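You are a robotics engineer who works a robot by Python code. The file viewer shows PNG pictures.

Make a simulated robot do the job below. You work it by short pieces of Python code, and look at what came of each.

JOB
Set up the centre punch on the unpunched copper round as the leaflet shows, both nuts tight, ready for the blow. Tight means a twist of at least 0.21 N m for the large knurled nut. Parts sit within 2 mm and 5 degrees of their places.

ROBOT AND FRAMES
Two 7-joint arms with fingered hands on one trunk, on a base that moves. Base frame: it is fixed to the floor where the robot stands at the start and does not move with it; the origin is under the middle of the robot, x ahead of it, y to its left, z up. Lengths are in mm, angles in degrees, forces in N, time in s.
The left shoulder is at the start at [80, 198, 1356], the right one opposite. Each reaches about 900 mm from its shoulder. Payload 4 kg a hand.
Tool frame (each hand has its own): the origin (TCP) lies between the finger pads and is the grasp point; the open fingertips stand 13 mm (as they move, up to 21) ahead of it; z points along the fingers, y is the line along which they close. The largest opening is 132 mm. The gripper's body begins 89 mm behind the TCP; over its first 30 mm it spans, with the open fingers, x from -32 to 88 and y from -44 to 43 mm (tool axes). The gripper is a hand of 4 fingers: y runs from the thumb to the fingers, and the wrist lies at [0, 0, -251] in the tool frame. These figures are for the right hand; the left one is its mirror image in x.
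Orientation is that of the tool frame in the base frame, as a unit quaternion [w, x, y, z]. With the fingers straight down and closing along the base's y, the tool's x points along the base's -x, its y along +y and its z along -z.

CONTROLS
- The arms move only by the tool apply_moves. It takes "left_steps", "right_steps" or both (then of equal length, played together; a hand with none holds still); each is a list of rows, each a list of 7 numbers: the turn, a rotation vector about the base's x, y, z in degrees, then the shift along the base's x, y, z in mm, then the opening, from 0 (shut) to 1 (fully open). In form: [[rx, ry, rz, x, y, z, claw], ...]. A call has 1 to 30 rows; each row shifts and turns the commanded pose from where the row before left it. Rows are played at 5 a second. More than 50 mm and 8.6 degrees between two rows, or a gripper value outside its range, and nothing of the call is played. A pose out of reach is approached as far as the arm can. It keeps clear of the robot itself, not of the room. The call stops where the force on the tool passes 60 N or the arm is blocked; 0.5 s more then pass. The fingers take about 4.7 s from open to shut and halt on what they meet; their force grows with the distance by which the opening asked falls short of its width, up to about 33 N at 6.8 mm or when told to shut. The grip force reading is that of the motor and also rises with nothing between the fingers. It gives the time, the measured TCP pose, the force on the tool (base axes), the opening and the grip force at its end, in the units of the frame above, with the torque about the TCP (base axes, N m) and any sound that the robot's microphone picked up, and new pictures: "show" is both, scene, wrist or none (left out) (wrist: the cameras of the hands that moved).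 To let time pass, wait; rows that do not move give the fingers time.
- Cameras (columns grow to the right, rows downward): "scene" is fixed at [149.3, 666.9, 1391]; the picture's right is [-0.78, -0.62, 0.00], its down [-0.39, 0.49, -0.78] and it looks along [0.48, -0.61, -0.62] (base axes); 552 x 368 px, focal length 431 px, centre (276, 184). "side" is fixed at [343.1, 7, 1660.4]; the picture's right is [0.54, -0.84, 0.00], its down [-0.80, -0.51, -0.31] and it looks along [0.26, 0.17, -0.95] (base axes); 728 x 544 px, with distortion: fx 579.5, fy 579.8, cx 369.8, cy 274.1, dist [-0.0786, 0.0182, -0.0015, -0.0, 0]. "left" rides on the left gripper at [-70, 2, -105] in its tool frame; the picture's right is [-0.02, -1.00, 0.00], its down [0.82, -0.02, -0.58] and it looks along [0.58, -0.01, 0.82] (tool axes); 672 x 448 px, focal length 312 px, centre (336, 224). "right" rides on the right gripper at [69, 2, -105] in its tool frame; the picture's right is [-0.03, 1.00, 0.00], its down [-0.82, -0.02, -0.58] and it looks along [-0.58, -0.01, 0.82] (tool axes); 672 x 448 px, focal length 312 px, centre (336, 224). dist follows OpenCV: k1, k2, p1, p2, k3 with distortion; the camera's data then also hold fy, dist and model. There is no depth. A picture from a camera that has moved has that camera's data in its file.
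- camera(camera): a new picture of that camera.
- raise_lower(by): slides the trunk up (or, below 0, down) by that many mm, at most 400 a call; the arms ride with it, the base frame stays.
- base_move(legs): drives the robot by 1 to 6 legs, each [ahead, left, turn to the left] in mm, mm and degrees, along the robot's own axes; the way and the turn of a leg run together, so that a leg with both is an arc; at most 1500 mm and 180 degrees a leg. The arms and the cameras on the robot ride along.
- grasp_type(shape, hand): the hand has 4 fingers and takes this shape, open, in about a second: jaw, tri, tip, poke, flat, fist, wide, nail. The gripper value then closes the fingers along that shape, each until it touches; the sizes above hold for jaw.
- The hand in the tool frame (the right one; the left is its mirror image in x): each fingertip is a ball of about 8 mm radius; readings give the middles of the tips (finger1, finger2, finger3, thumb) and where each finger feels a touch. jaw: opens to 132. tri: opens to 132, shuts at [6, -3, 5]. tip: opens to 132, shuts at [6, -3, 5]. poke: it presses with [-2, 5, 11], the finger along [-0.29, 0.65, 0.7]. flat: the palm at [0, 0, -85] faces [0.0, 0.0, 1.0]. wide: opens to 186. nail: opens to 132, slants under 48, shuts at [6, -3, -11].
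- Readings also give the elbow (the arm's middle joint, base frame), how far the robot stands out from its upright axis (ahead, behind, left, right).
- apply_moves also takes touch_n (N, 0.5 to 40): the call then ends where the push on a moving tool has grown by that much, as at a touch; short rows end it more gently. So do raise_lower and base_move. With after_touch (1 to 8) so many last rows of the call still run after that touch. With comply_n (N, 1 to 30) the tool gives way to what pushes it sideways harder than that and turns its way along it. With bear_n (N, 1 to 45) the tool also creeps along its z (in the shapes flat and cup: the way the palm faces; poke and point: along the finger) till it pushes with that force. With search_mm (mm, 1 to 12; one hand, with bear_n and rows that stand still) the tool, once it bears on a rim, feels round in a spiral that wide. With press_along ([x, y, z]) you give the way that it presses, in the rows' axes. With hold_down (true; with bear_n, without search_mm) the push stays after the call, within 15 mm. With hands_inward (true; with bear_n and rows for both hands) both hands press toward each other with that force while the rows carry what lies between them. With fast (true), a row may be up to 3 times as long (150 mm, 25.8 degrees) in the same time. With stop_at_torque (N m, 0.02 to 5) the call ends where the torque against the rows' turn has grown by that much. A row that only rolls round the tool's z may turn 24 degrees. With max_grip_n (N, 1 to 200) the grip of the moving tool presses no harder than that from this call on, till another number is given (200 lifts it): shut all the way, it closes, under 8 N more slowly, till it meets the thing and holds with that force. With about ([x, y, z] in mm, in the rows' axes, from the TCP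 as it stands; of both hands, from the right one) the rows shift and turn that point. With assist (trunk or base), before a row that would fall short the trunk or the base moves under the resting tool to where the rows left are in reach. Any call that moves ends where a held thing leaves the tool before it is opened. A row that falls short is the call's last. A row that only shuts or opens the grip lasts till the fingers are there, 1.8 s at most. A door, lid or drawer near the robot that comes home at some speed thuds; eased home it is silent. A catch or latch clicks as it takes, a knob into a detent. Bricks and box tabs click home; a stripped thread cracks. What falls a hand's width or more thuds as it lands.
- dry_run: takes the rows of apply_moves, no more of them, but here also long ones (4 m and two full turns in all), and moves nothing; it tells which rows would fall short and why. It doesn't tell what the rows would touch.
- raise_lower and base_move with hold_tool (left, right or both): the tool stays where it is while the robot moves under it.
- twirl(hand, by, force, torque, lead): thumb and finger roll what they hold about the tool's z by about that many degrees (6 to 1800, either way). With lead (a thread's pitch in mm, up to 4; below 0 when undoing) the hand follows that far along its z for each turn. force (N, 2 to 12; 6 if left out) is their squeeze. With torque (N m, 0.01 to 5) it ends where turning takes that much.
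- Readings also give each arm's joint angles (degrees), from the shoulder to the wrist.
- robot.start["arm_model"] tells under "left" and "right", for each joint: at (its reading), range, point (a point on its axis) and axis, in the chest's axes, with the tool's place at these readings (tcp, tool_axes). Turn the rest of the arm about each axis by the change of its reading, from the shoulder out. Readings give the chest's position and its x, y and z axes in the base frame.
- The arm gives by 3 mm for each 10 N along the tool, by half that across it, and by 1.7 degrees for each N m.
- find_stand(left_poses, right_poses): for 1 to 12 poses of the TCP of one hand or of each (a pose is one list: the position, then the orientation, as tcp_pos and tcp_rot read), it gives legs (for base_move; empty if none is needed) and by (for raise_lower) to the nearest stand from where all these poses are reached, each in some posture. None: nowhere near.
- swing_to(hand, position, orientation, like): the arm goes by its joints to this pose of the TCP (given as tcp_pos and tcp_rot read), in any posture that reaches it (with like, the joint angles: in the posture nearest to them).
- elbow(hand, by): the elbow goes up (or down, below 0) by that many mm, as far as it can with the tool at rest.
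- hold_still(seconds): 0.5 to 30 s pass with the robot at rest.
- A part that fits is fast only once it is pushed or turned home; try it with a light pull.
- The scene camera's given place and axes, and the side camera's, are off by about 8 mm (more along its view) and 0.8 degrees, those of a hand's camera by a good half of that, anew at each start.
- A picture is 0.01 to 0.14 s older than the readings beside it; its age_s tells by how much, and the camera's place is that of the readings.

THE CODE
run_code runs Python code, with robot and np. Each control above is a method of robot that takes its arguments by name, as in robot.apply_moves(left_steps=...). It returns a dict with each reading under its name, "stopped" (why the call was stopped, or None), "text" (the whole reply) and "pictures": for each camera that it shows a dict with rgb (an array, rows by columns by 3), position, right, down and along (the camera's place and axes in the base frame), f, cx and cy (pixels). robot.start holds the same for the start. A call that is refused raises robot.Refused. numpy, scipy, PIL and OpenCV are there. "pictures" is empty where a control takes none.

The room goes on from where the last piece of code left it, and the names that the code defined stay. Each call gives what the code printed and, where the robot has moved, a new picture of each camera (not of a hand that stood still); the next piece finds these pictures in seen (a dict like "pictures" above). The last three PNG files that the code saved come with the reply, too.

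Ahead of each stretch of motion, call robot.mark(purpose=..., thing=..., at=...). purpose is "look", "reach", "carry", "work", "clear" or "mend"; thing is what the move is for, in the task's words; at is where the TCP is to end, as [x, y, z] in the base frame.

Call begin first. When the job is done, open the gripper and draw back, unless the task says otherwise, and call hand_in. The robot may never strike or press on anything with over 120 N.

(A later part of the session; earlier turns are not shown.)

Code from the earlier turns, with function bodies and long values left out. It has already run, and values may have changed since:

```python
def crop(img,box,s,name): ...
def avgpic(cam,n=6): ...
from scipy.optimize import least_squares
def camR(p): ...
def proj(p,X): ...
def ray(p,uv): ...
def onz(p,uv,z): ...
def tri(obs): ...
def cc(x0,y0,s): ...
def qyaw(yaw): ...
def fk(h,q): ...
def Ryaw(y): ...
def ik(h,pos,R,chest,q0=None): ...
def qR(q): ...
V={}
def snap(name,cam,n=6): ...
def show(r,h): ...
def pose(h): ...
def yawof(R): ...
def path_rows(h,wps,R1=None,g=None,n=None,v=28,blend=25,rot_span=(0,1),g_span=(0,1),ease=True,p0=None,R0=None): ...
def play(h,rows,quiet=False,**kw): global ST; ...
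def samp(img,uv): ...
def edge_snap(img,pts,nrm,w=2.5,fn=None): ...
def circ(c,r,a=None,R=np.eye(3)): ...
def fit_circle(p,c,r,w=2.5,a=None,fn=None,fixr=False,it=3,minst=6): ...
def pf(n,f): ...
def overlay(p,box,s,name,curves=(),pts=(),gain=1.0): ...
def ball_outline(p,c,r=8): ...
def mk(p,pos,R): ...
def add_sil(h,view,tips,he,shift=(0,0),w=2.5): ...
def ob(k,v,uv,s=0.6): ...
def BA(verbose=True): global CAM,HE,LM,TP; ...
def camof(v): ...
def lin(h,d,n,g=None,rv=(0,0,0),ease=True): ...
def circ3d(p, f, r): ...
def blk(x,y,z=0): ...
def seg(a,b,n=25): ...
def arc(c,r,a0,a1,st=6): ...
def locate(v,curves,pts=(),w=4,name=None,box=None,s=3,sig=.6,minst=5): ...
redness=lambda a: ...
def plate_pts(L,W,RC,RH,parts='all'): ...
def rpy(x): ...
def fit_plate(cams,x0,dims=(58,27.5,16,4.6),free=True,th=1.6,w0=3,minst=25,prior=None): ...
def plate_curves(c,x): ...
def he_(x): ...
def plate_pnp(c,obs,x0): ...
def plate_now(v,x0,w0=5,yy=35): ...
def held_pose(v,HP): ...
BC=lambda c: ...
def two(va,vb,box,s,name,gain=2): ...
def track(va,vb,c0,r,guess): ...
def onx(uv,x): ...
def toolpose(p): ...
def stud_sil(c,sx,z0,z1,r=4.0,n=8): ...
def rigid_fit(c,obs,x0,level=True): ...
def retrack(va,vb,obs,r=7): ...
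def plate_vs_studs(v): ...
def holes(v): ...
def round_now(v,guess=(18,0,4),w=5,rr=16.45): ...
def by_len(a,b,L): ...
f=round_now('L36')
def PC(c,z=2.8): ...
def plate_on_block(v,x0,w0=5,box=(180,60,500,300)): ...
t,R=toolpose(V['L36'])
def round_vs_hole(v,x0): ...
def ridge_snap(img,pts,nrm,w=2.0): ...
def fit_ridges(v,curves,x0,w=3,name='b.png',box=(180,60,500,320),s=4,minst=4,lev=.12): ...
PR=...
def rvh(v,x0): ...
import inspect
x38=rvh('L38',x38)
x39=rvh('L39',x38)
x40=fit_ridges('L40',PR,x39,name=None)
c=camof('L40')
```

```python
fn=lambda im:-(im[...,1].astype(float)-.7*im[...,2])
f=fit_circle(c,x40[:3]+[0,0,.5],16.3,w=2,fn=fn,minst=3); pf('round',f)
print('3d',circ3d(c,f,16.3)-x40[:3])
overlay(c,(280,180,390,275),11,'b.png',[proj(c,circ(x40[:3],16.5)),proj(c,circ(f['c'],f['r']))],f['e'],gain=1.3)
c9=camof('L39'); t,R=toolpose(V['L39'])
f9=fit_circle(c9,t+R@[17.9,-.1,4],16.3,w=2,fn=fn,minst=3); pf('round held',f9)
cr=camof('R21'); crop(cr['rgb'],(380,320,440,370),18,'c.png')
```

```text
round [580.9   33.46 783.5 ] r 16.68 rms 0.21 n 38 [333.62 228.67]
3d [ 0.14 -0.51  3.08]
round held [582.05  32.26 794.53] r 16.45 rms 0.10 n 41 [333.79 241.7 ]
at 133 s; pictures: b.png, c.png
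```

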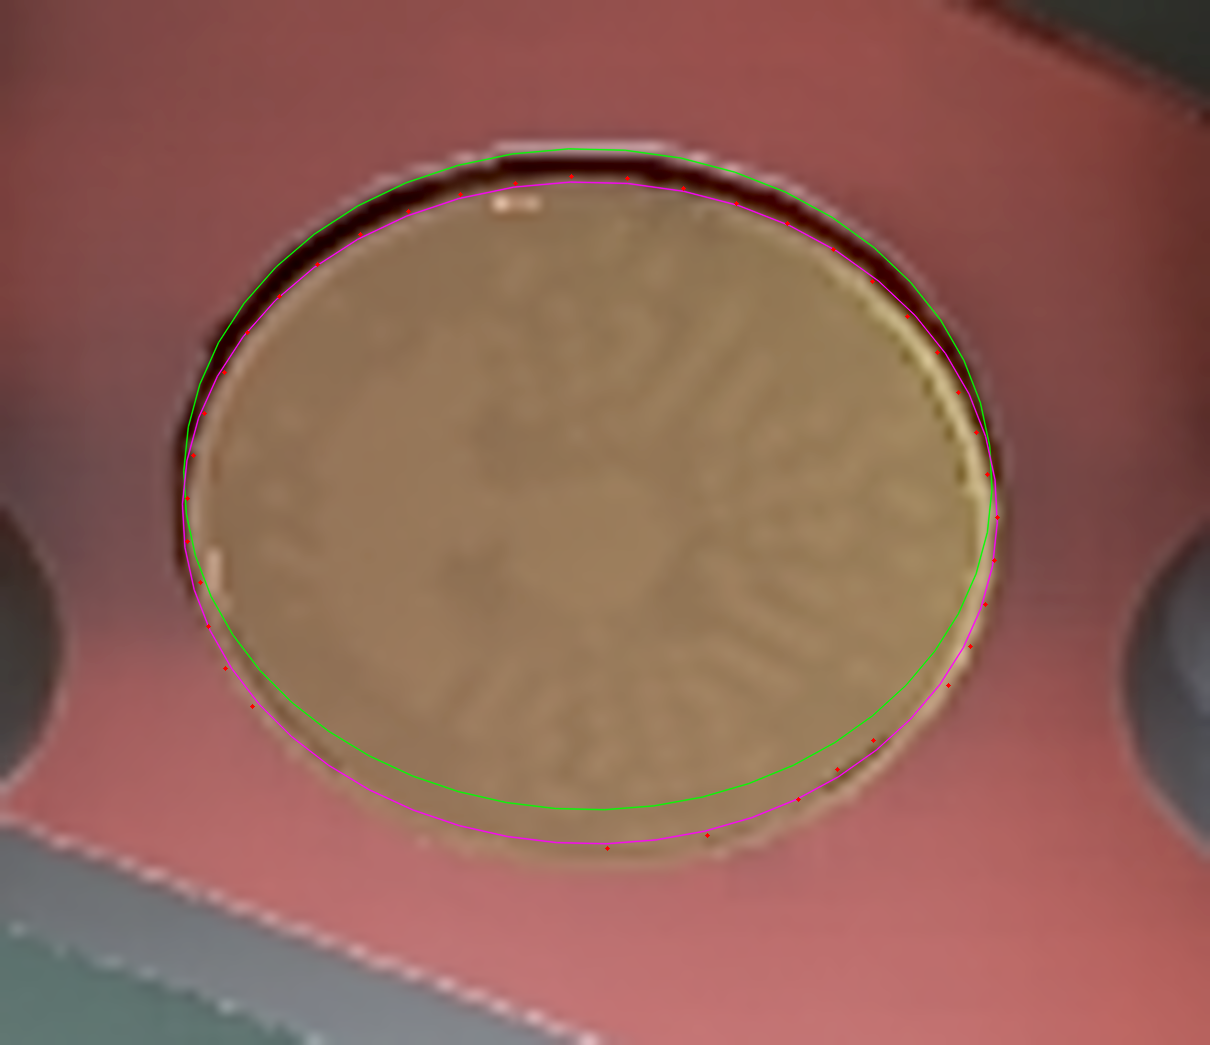

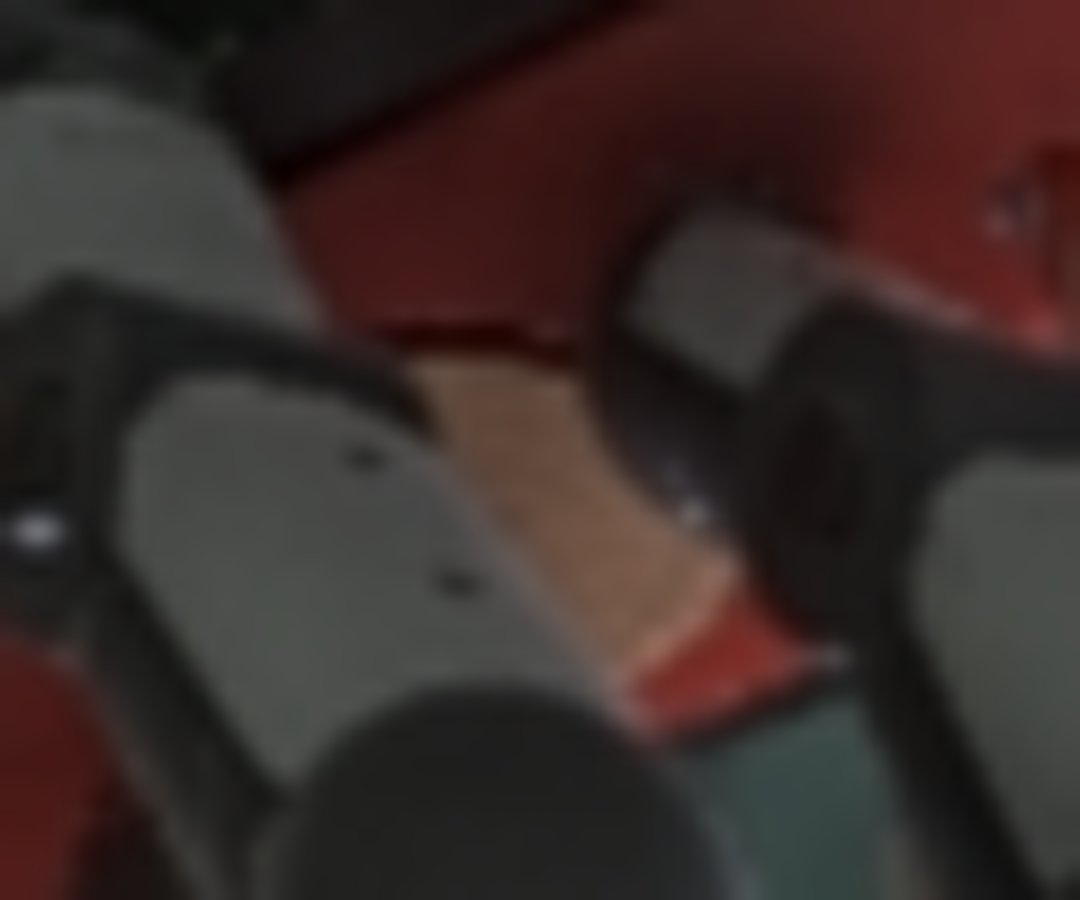

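```python
def fit_disc(c,x0,r,w=4,name='b.png',box=(280,180,390,275),s=11,extra=(),a=None):
    a=np.arange(0,360,5.) if a is None else a
    x=np.array(x0,float); fn=lambda im:-100*(im[...,1].astype(float)-im[...,2])/(im[...,0]+40.)
    C=lambda x,a:circ(x[:3],r,a,rpy([x[3],x[4],0]))
    for it in range(3):
        uv=proj(c,C(x,a)); tg=proj(c,C(x,a+.5))-uv; n=np.stack([tg[:,1],-tg[:,0]],1); n/=np.linalg.norm(n,axis=1)[:,None]; n*=np.sign(np.sum(n*(uv-proj(c,x[:3])),1))[:,None]
        e,st=edge_snap(c['rgb'],uv,n,w if it==0 else 2,fn); ok=st>3
        sol=least_squares(lambda x:np.sum((proj(c,C(x,a))-e)*n,1)[ok]/.2,x,loss='soft_l1'); x=sol.x
    print('disc',x,'n',ok.sum(),'rms',.2*np.sqrt(np.mean(sol.fun**2)),'normal',rpy([x[3],x[4],0])[:,2])
    if name: overlay(c,box,s,name,list(extra)+[proj(c,C(x,np.arange(0,360,5.)))],e[ok],gain=1.3)
    return x
d9=fit_disc(c9,[582.05,32.26,794.53,0,0],16.45,name=None)
d40=fit_disc(c,[581.2,33,785,0,0],16.45,extra=[proj(c,circ(x40[:3],16.8))])
t,R=toolpose(V['L40']); print('in tool',R.T@(d40[:3]-t),R.T@rpy([d40[3],d40[4],0])[:,2],'hole',R.T@(x40[:3]-t))
t9,R9=toolpose(V['L39']); print('held in tool',R9.T@(d9[:3]-t9),R9.T@rpy([d9[3],d9[4],0])[:,2])
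```

```text
disc [582.43  31.57 794.67   1.83  -0.04] n 67 rms 0.4070593502164712 normal [-0.   -0.03  1.  ]
disc [581.74  31.67 786.5    2.44   2.92] n 72 rms 0.28408251940038504 normal [ 0.05 -0.04  1.  ]
in tool [17.21 -0.01 12.15] [-0.06  0.03 -1.  ] hole [17.84  0.14 15.66]
held in tool [17.11 -0.11  3.85] [-0.03 -0.01 -1.  ]
at 133 s; pictures: b.png
```

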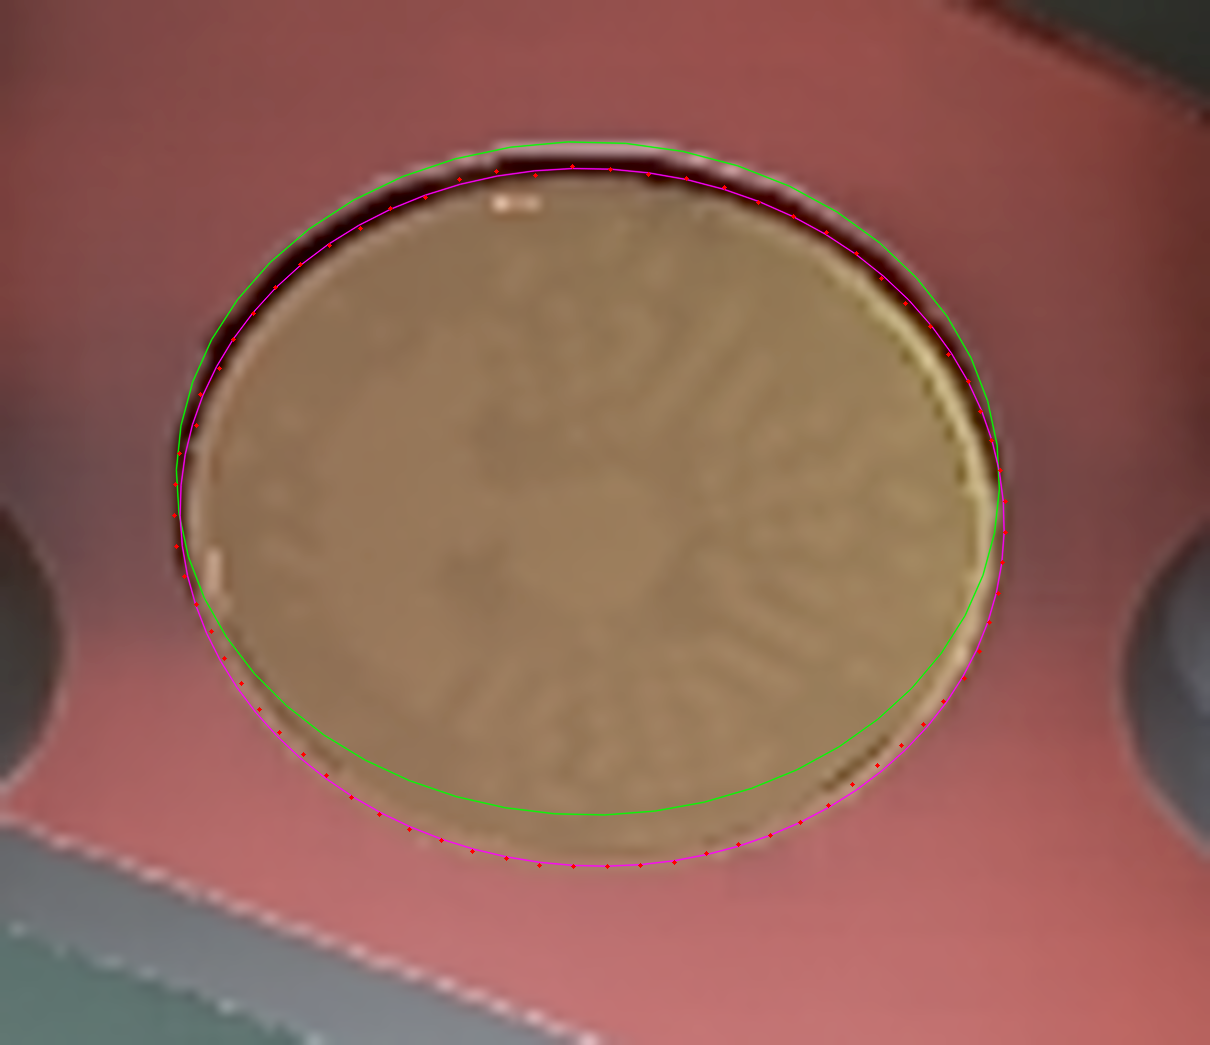

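```python
robot.mark(purpose='mend',thing='copper round',at=[591,12.5,798.7])
play('left',[[0,0,0,0,0,0,g/132] for g in (34,30,26,22,18,14,11,11)],max_grip_n=4)
snap('L41','left',8); c=camof('L41'); crop(c['rgb'],(265,170,405,285),9,'b.png')
```

```text
stopped None
  clock: 135.9
  left_tcp_pos: [589.9, 14.7, 798.4]
  left_tcp_rot: [-0.001, 0.529, 0.849, 0.001]
  left_ft_force: [0.9, 0.1, 1.2]
  left_mean force: [0.11, -0.03, 0.22]
  left_torque: [0.02, 0.01, -0.04]
  left_gripper_width: 9.4
  left_grasp_force: 0.1
  left_fingertips: [[-17.7, 11.9, 5.0], [17.5, 12.0, 4.7], [17.2, -10.7, 4.8], [-18.5, -13.1, 4.4]]
  left_touch: [-, [17.3, 10.0, 13.3], [17.2, -10.0, 13.5], -]
  left_joint angles: [-33.9, -4.8, 49.5, 46.0, 35.8, -110.6, 95.8]
  left joints allow a turn about the tool's z of: [270.0, -80.0]
  chest position: [147.9, 59.9, 1344.5]
at 136 s; pictures: scene, left, side, b.png
```

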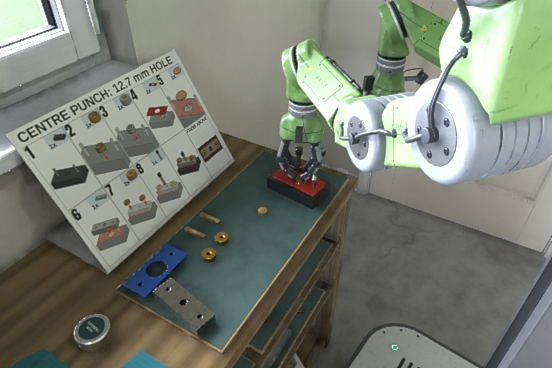

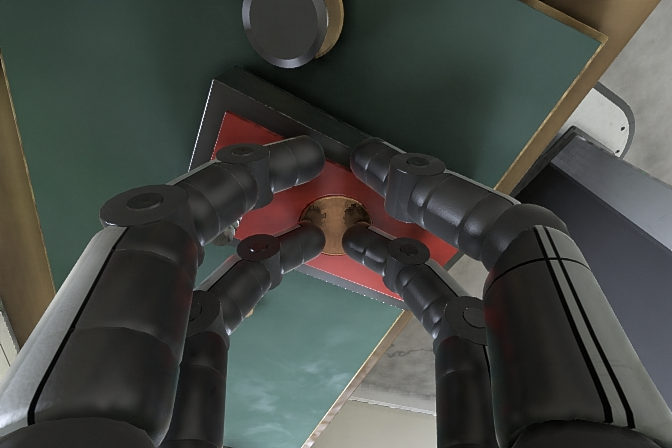

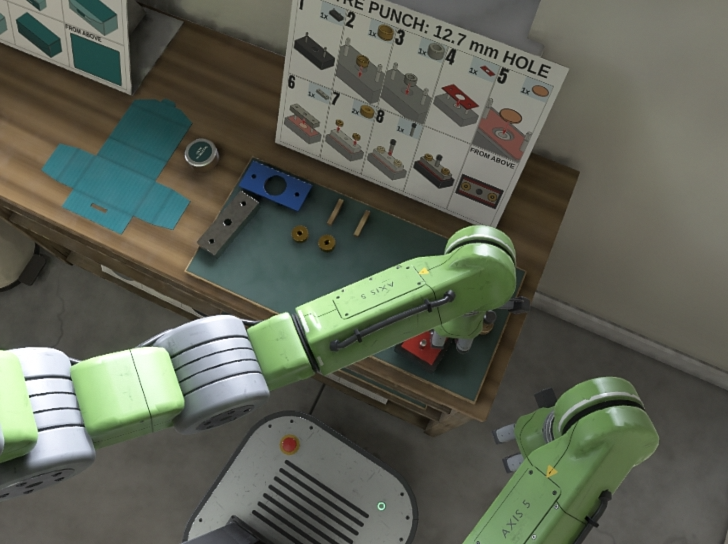

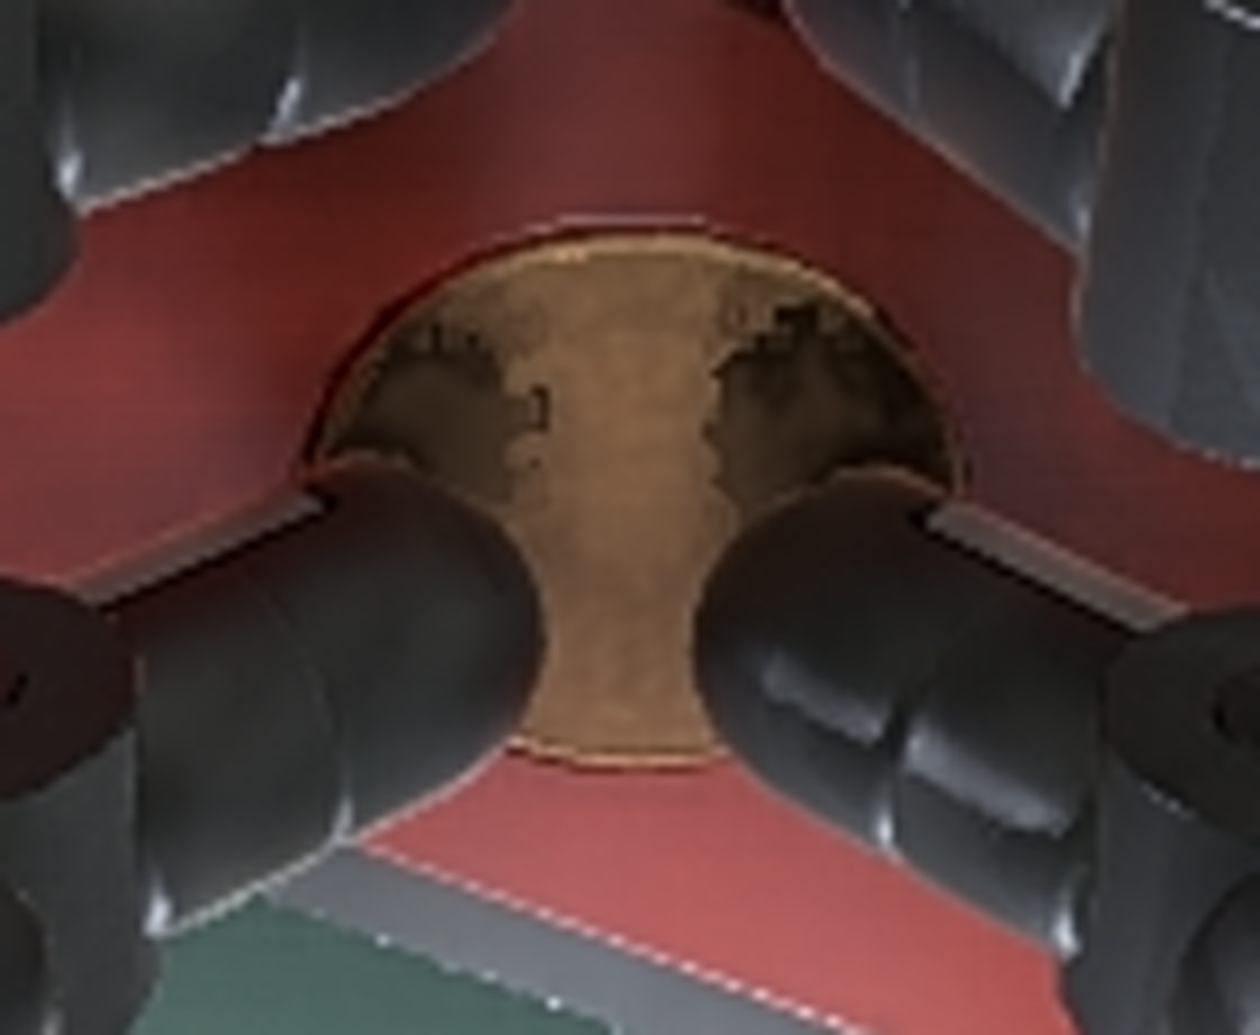

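```python
p=snap('side3','side',10); crop(p['rgb'],(270,80,520,230),5,'a.png')
crop(p['rgb'],(180,150,380,280),6,'b.png')
p=snap('scene3','scene',10); crop(p['rgb'],(110,200,260,350),7,'c.png')
p0,R0=pose('left')
rows=path_rows('left',[p0+[0,0,75],(560,330,873),(549.7,410.5,835)],Ryaw(-3),g=62/132,n=24,blend=28,rot_span=(.14,.92),g_span=(.25,.95))
print(np.round(rows,1))
print(robot.dry_run(left_steps=rows+[[0,0,0,0,0,-70,62/132]])['text'])
```

```text
[[-0.  -0.   0.   0.   0.   4.1  0.1]
 [-0.  -0.   0.   0.   0.   9.2  0.1]
 [-0.  -0.   0.   0.   0.  14.3  0.1]
 [-0.  -0.   0.   0.   0.  19.4  0.1]
 [-0.  -0.   0.8 -0.7  7.6 21.5  0.1]
 [-0.  -0.   3.9 -2.1 21.9  6.5  0.1]
 [-0.  -0.   3.9 -2.2 23.4 -0.   0.1]
 [-0.  -0.   3.9 -2.2 23.4 -0.   0.1]
 [-0.  -0.   3.9 -2.2 23.4 -0.   0.2]
 [-0.  -0.   3.9 -2.2 23.4 -0.   0.2]
 [-0.  -0.   3.9 -2.2 23.4 -0.   0.2]
 [-0.  -0.   3.9 -2.2 23.4 -0.   0.2]
 [-0.  -0.   3.9 -2.2 23.4 -0.   0.2]
 [-0.  -0.   3.9 -2.2 23.4 -0.   0.3]
 [-0.  -0.   3.9 -2.2 23.4 -0.   0.3]
 [-0.  -0.   3.9 -2.2 23.4 -0.   0.3]
 [-0.  -0.   3.9 -2.2 23.4 -0.   0.3]
 [-0.  -0.   3.9 -2.3 23.2 -2.1  0.4]
 [-0.  -0.   3.9 -2.6 22.4 -6.4  0.4]
 [-0.  -0.   3.9 -2.7 21.2 -9.7  0.4]
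 [-0.  -0.   1.6 -2.2 17.4 -8.2  0.4]
 [-0.  -0.   0.  -1.6 12.8 -6.1  0.5]
 [-0.  -0.   0.  -1.1  8.3 -3.9  0.5]
 [-0.  -0.   0.  -0.5  3.7 -1.7  0.5]]
every row is in reach
left fingertips at the last pose, as now bent (base frame): [[569.0, 422.0, 760.0], [533.0, 424.0, 760.0], [532.0, 401.0, 760.0], [568.0, 397.0, 760.0]]
at 136 s; pictures: scene, side, a.png, b.png, c.png
```

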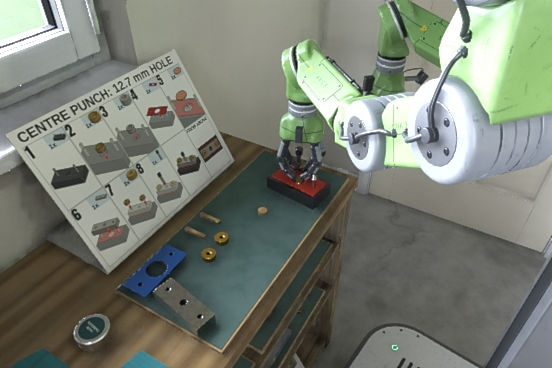

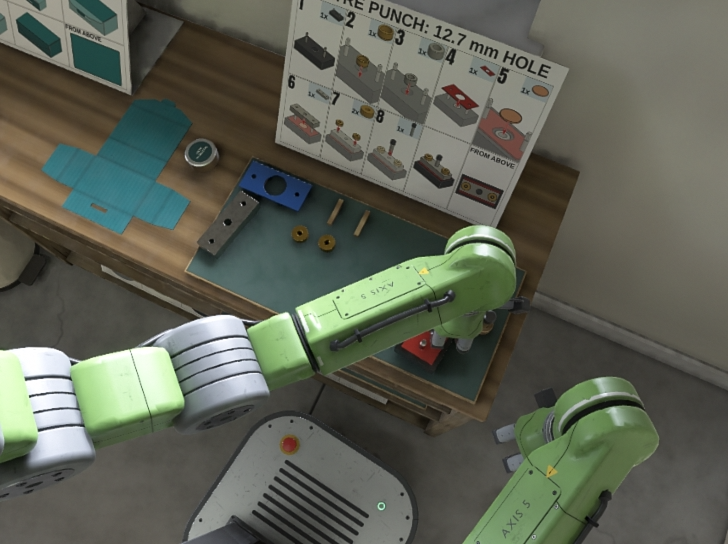

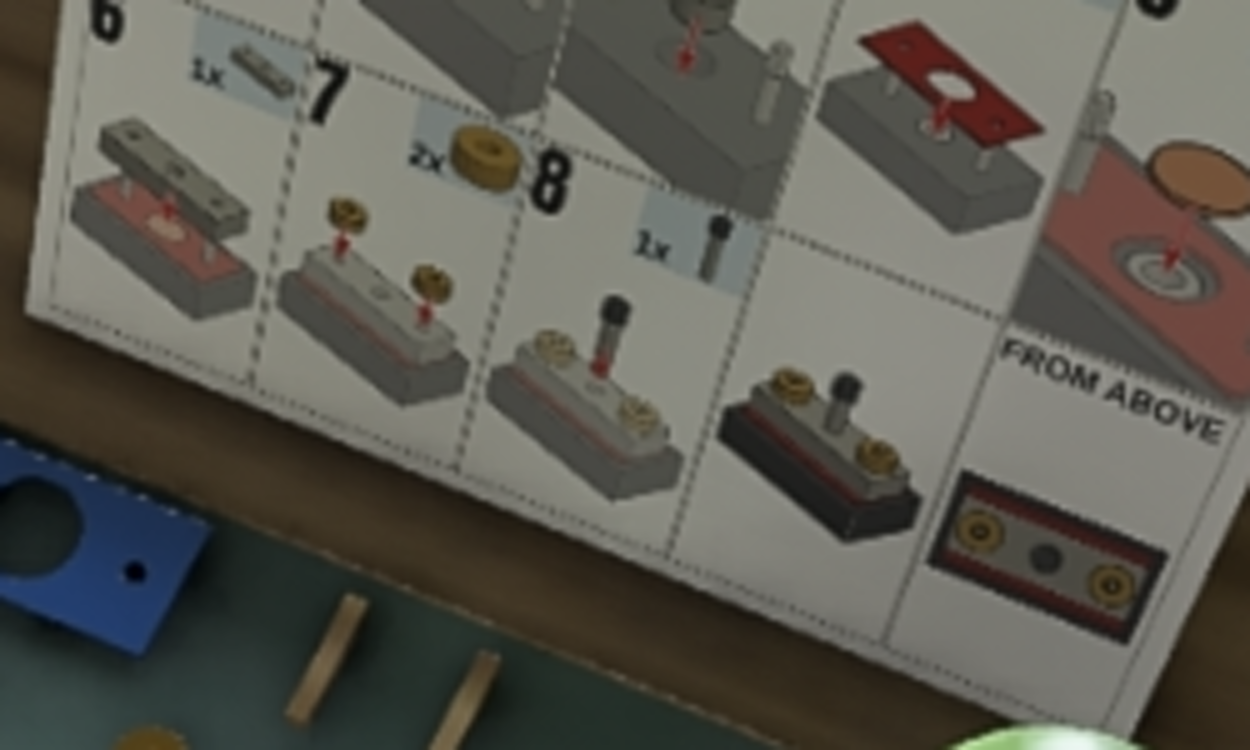

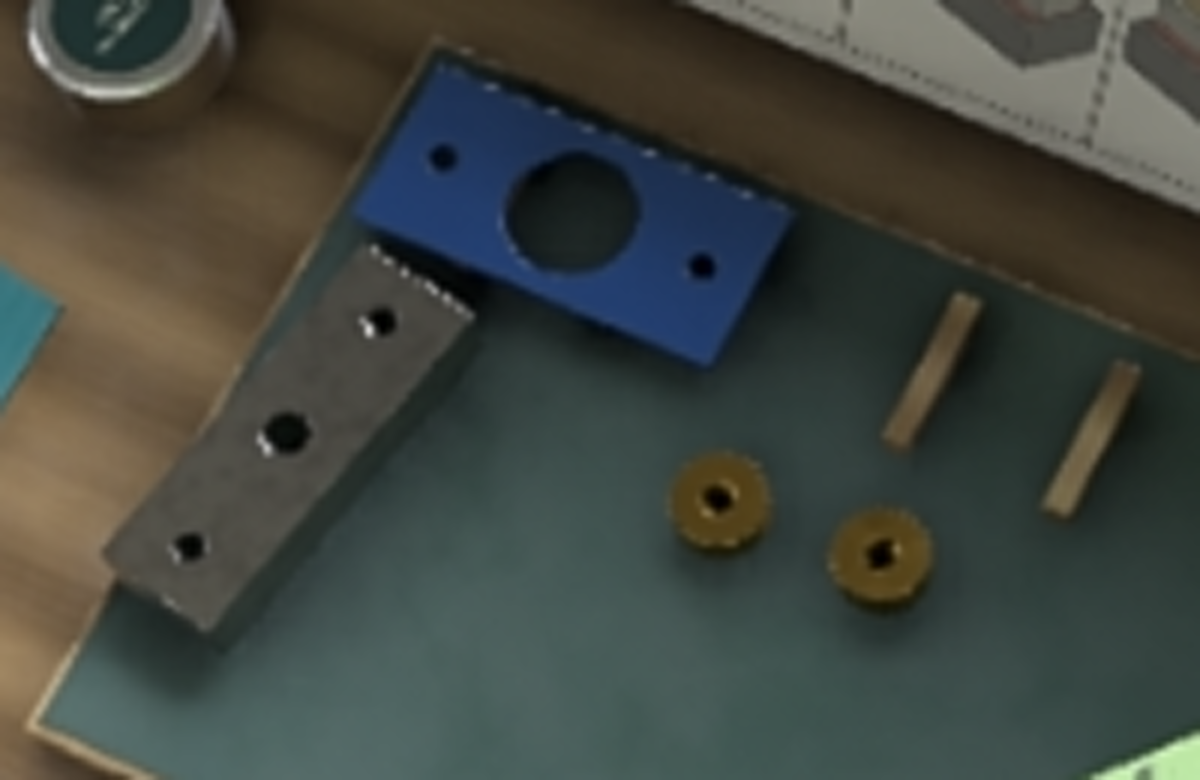

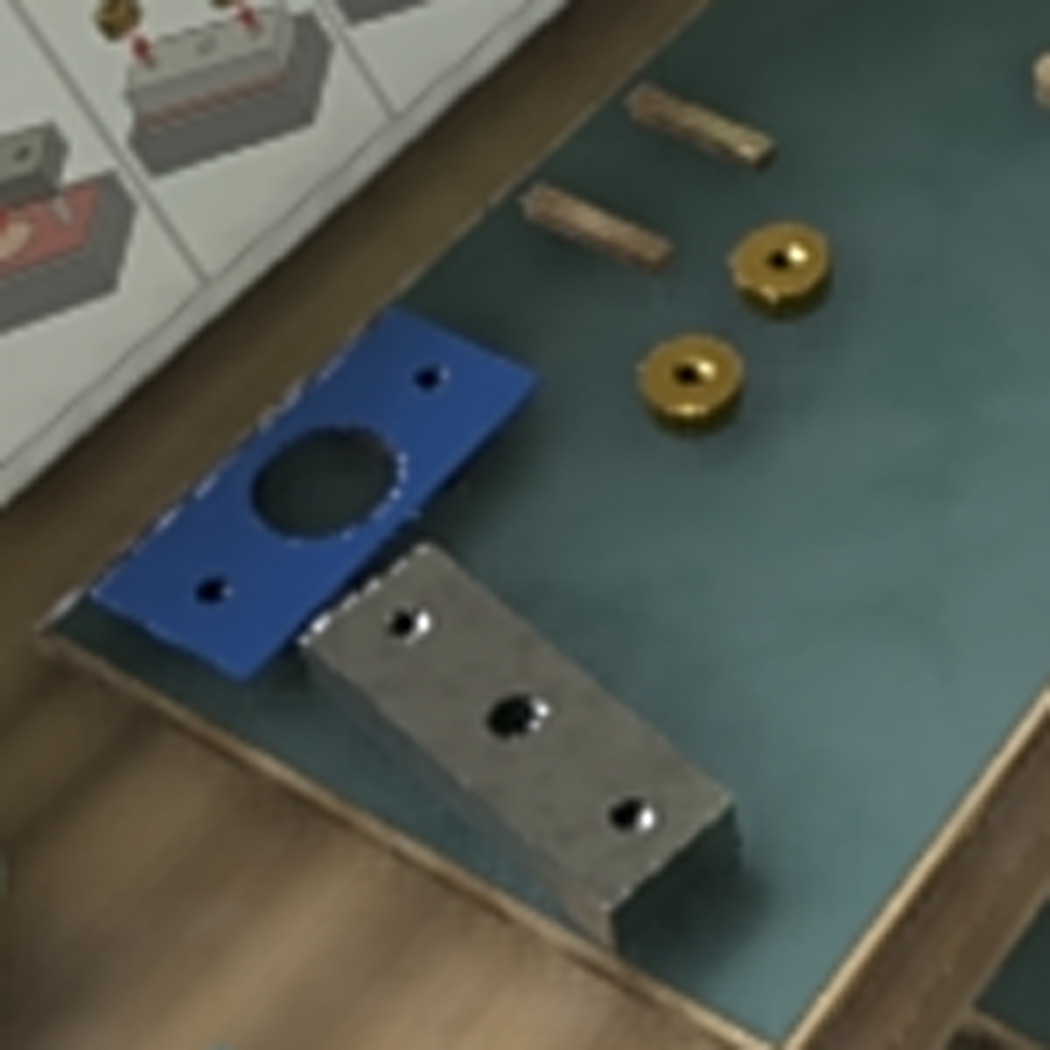

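```python
robot.mark(purpose='reach',thing='guide bar',at=[549.7,410.5,766])
rows=path_rows('left',[p0+[0,0,75],(558,350,862),(549.7,410.5,812)],Ryaw(-3),g=60/132,n=24,blend=28,rot_span=(.14,.92),g_span=(.25,.9))
play('left',rows)
snap('L42','left',8); snap('R22','right',8); crop(V['R22']['rgb'],(280,290,480,448),6,'c.png')
c=camof('L42'); overlay(c,(150,40,520,330),3,'b.png',gain=1.4)
```

```text
stopped None
  clock: 141.3
  left_tcp_pos: [549.3, 412.0, 811.0]
  left_tcp_rot: [0.0, 0.031, 1.0, 0.0]
  left_ft_force: [-0.3, 0.3, 0.4]
  left_torque: [0.0, 0.05, -0.01]
  left_gripper_width: 59.3
  left_grasp_force: 0.1
  left_fingertips: [[-17.8, 36.3, 5.2], [18.7, 38.5, 5.0], [17.7, -38.4, 5.5], [-17.5, -38.0, 5.9]]
  left_joint angles: [25.6, -27.9, 63.6, 57.8, 37.9, -114.5, 98.8]
  left joints allow a turn about the tool's z of: [280.0, -80.0]
  chest position: [149.0, 59.0, 1344.0]
at 141 s; pictures: scene, left, side, c.png, b.png
```

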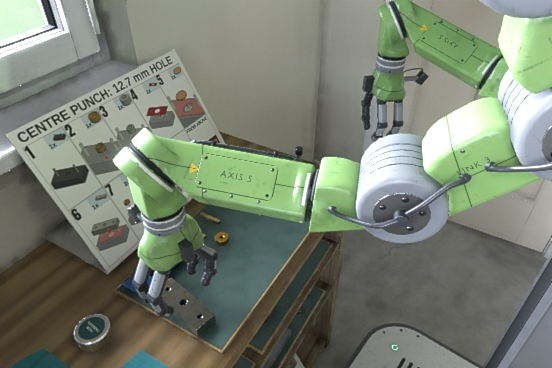

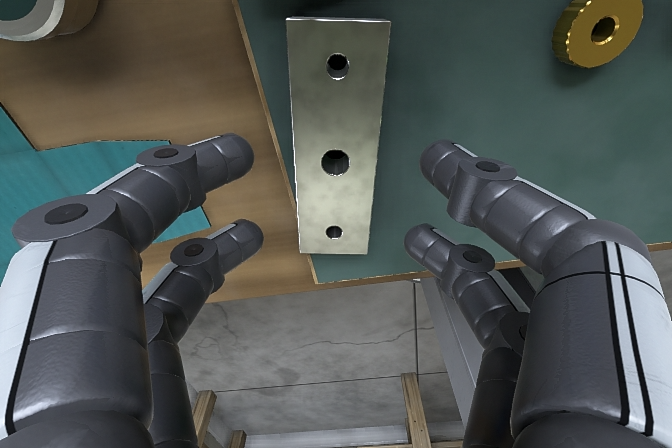

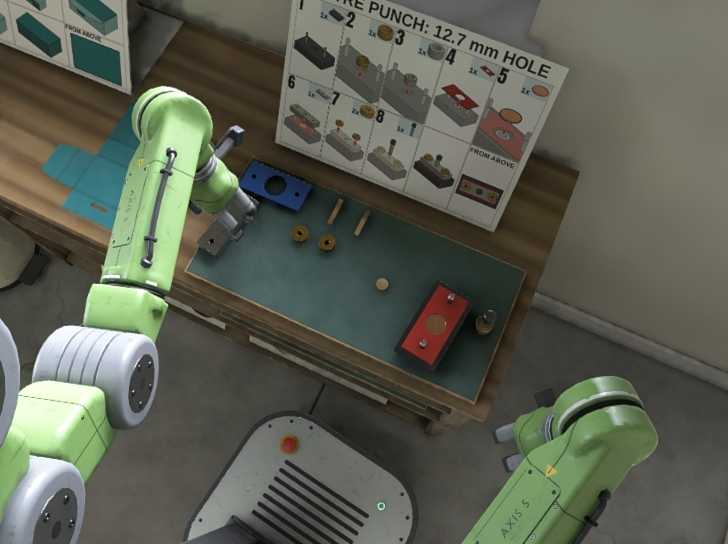

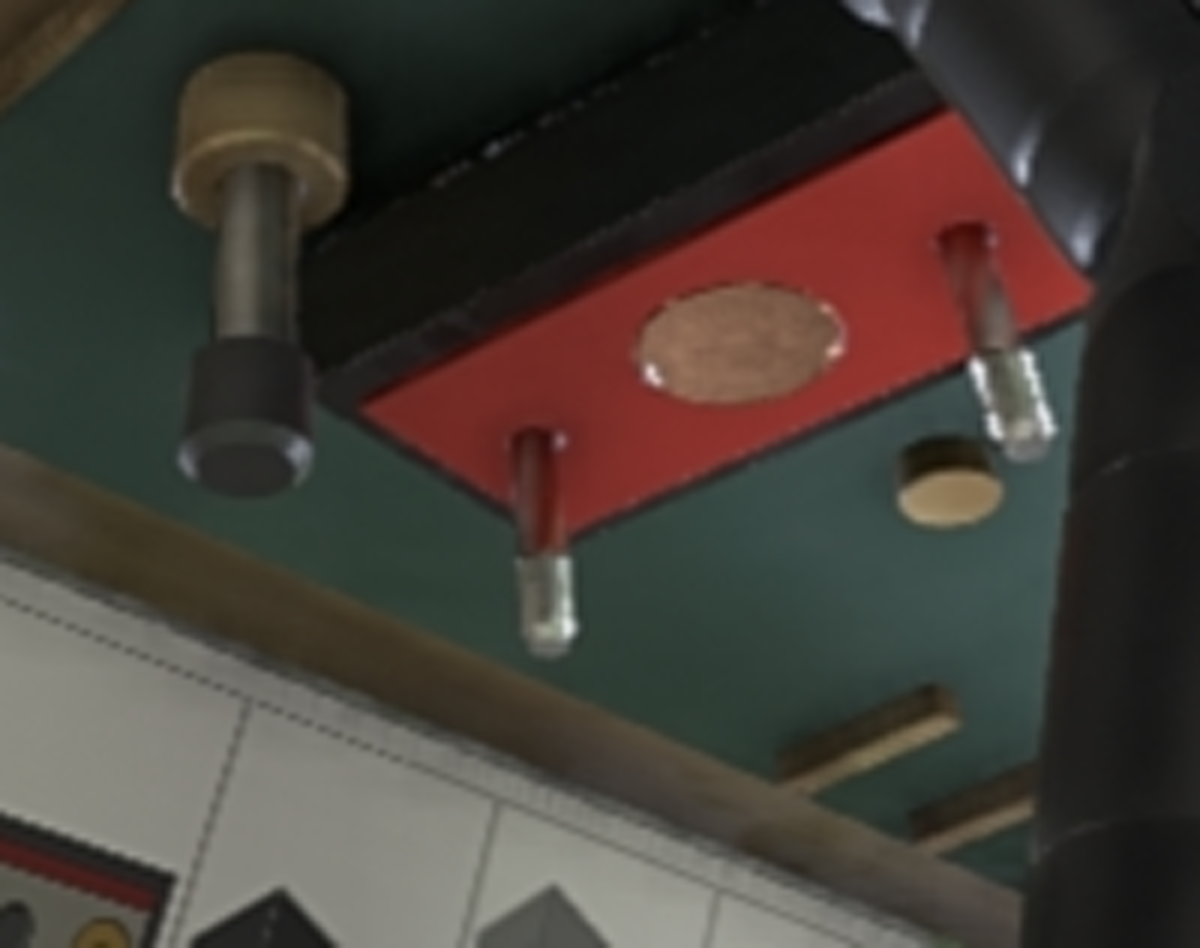

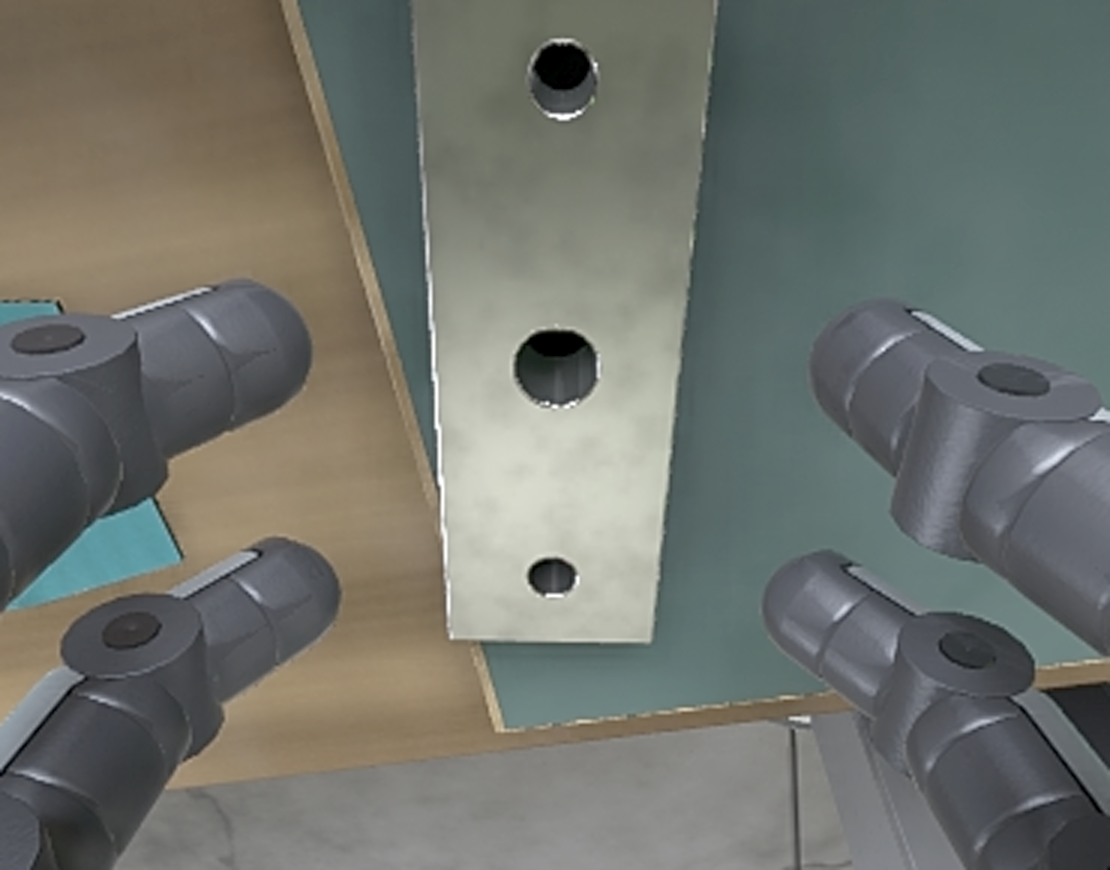

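```python
c=camof('L42')
crop(c['rgb'],(225,0,405,130),7,'a.png'); crop(c['rgb'],(265,130,405,300),7,'b.png')
for n,uv in dict(fl=(287,18),fr=(391,21),nl=(300,253.3),nr=(367.5,254),hf=(337.8,66.5),hc=(335.5,162.3),hn=(334.2,232.4)).items(): print(n,onz(c,uv,767))
```

```text
fl [608.84 429.9  767.  ]
fr [606.52 389.84 767.  ]
nl [490.97 436.66 767.  ]
nr [489.19 396.11 767.  ]
hf [591.37 410.86 767.  ]
hc [548.81 413.3  767.  ]
hn [505.92 415.53 767.  ]
at 141 s; pictures: a.png, b.png
```

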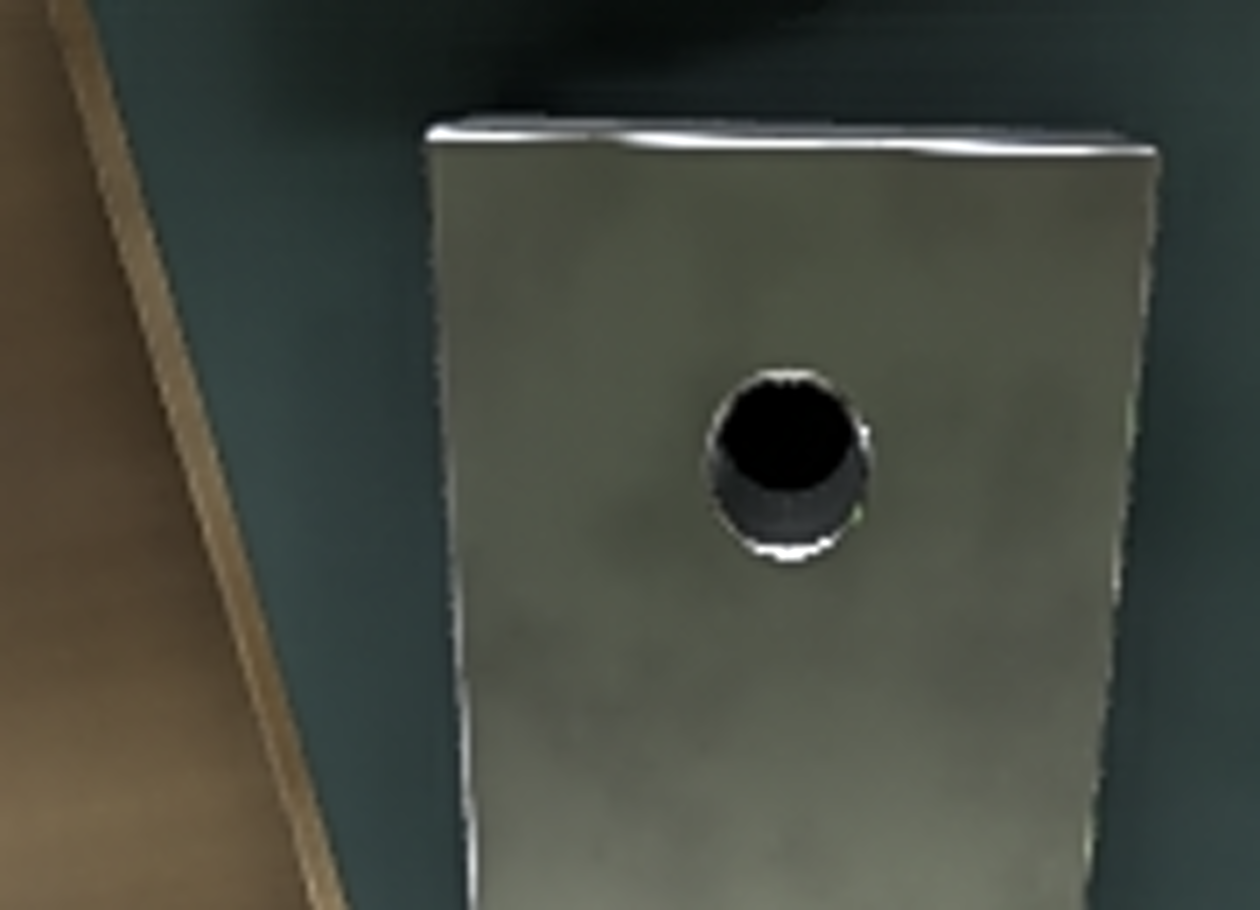

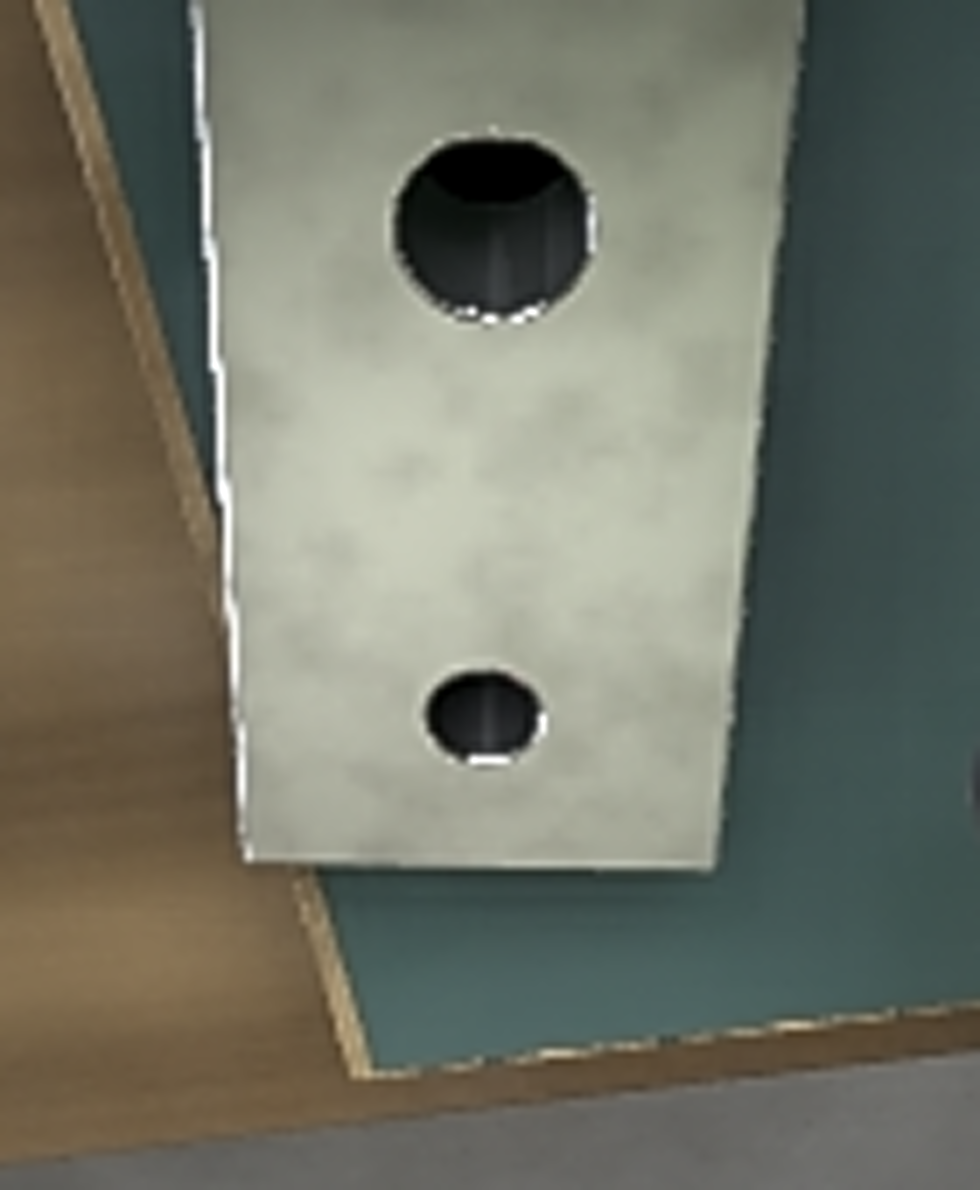

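```python
A=cc(225,0,7);B=cc(265,130,7)
obs=[((58,20,0),A(424,128)),((58,-20,0),A(1161,146)),((-58,20,0),B(241,864)),((-58,-20,0),B(719,871)),((42,0,0),A(789,464)),((0,0,0),B(495,228)),((-42,0,0),B(484,716))]
xb=rigid_fit(c,obs,[549,413,768,0,0,-3],level=False)
xb=rigid_fit(c,obs,[549,413,768,0,0,-3],level=True)
def BARC(c,x,H=16,r1=4.5,r2=6.5):
    R=rpy(x[3:]); W=lambda P:np.array(P,float)@R.T+x[:3]
    return [proj(c,W([(58,20,0),(58,-20,0),(-58,-20,0),(-58,20,0)]))]+[proj(c,W(circ([a,0,z],r))) for a,r in((42,r1),(0,r2),(-42,r1)) for z in (0,-H)]
overlay(c,(275,0,405,190),7,'a.png',BARC(c,xb,20))
t,R=toolpose(V['L42']); print(R.T@(xb[:3]-t), yawof(R))
```

```text
[549.82 413.22 769.44   0.41   0.06  -3.08] res [ 0.06  0.02  0.2  -0.05  0.38  0.16 -0.26  0.05 -0.2   0.08 -0.16 -0.17 -0.02 -0.08]
[549.82 413.23 769.47   0.05   0.02  -3.07] res [ 0.04  0.02  0.23 -0.05  0.4   0.01 -0.24  0.18 -0.24  0.09 -0.18 -0.15 -0.02 -0.08]
[-1.01 -0.15 42.14] -3.4855476019199725
at 141 s; pictures: a.png
```

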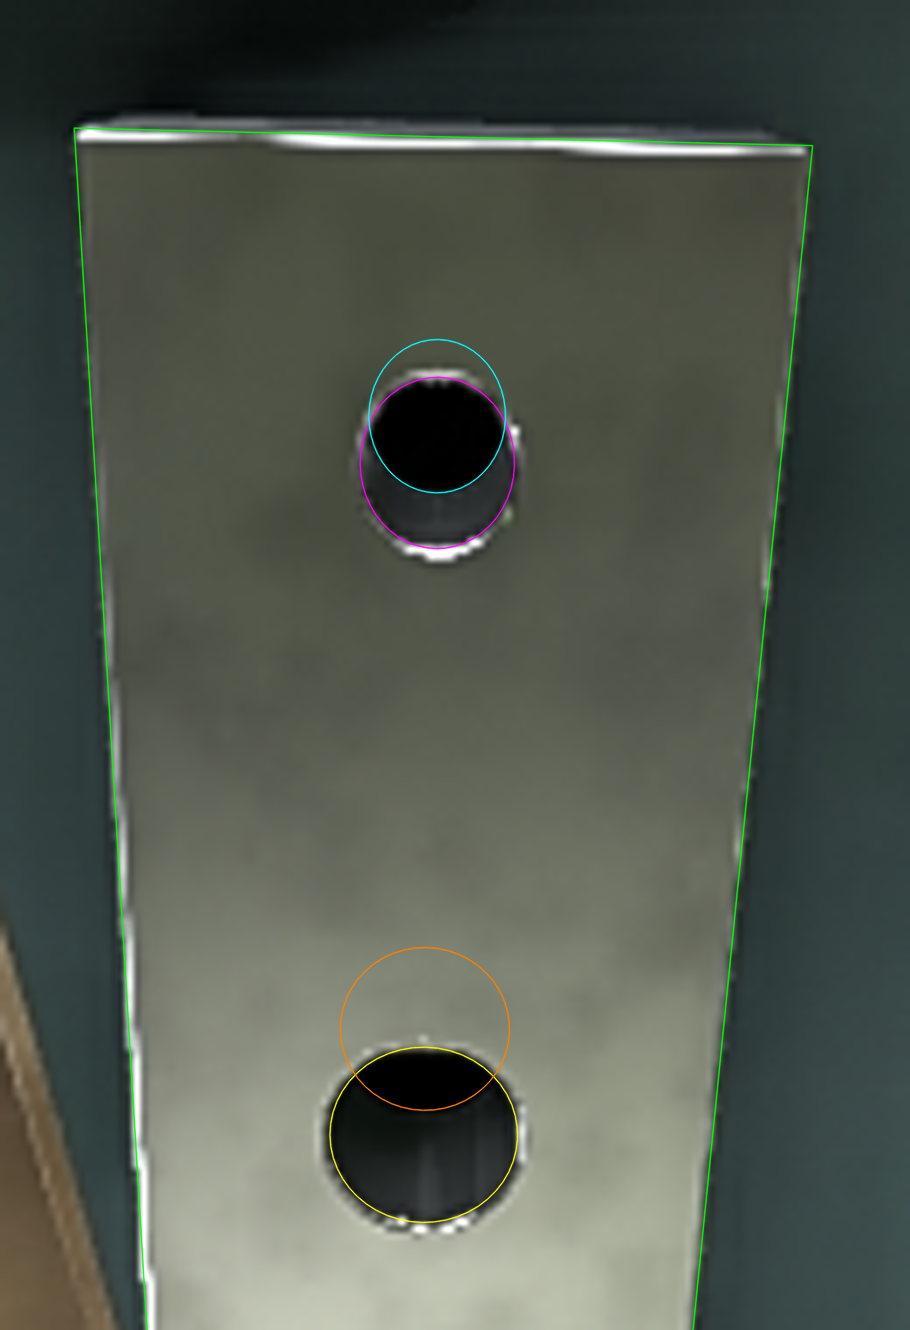

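```python
robot.mark(purpose='reach',thing='guide bar',at=[550,411.6,766.3])
rows=lin('left',(0.7,-0.3,-44.3),6,g=50/132,rv=(0,0,.4))+[[0,0,0,0,0,0,g/132] for g in (45,41,37,33,28,22,16,16)]
play('left',rows,max_grip_n=200)
snap('L43','left',8); c=camof('L43'); overlay(c,(200,0,470,330),3,'a.png',BARC(c,xb,20))
```

```text
stopped None
  clock: 145.4
  left_tcp_pos: [550.9, 409.5, 765.7]
  left_tcp_rot: [-0.002, 0.026, 1.0, -0.001]
  left_ft_force: [-1.5, 1.3, 0.6]
  left_mean force: [-0.14, 0.76, -0.28]
  left_torque: [0.04, 0.04, -0.04]
  left_gripper_width: 36.8
  left_grasp_force: 32.7
  left_fingertips: [[-18.4, 25.1, 3.6], [17.1, 25.6, 3.7], [18.4, -23.7, 4.0], [-17.9, -23.5, 4.1]]
  left_touch: [[-17.9, 20.1, 3.5], [17.7, 21.1, 3.4], [18.1, -18.9, 4.5], [-18.0, -19.9, 3.4]]
  left_joint angles: [25.1, -23.6, 56.6, 53.1, 32.5, -104.1, 94.5]
  left joints allow a turn about the tool's z of: [270.0, -80.0]
  chest position: [148.6, 61.9, 1349.8]
at 145 s; pictures: scene, left, side, a.png
```

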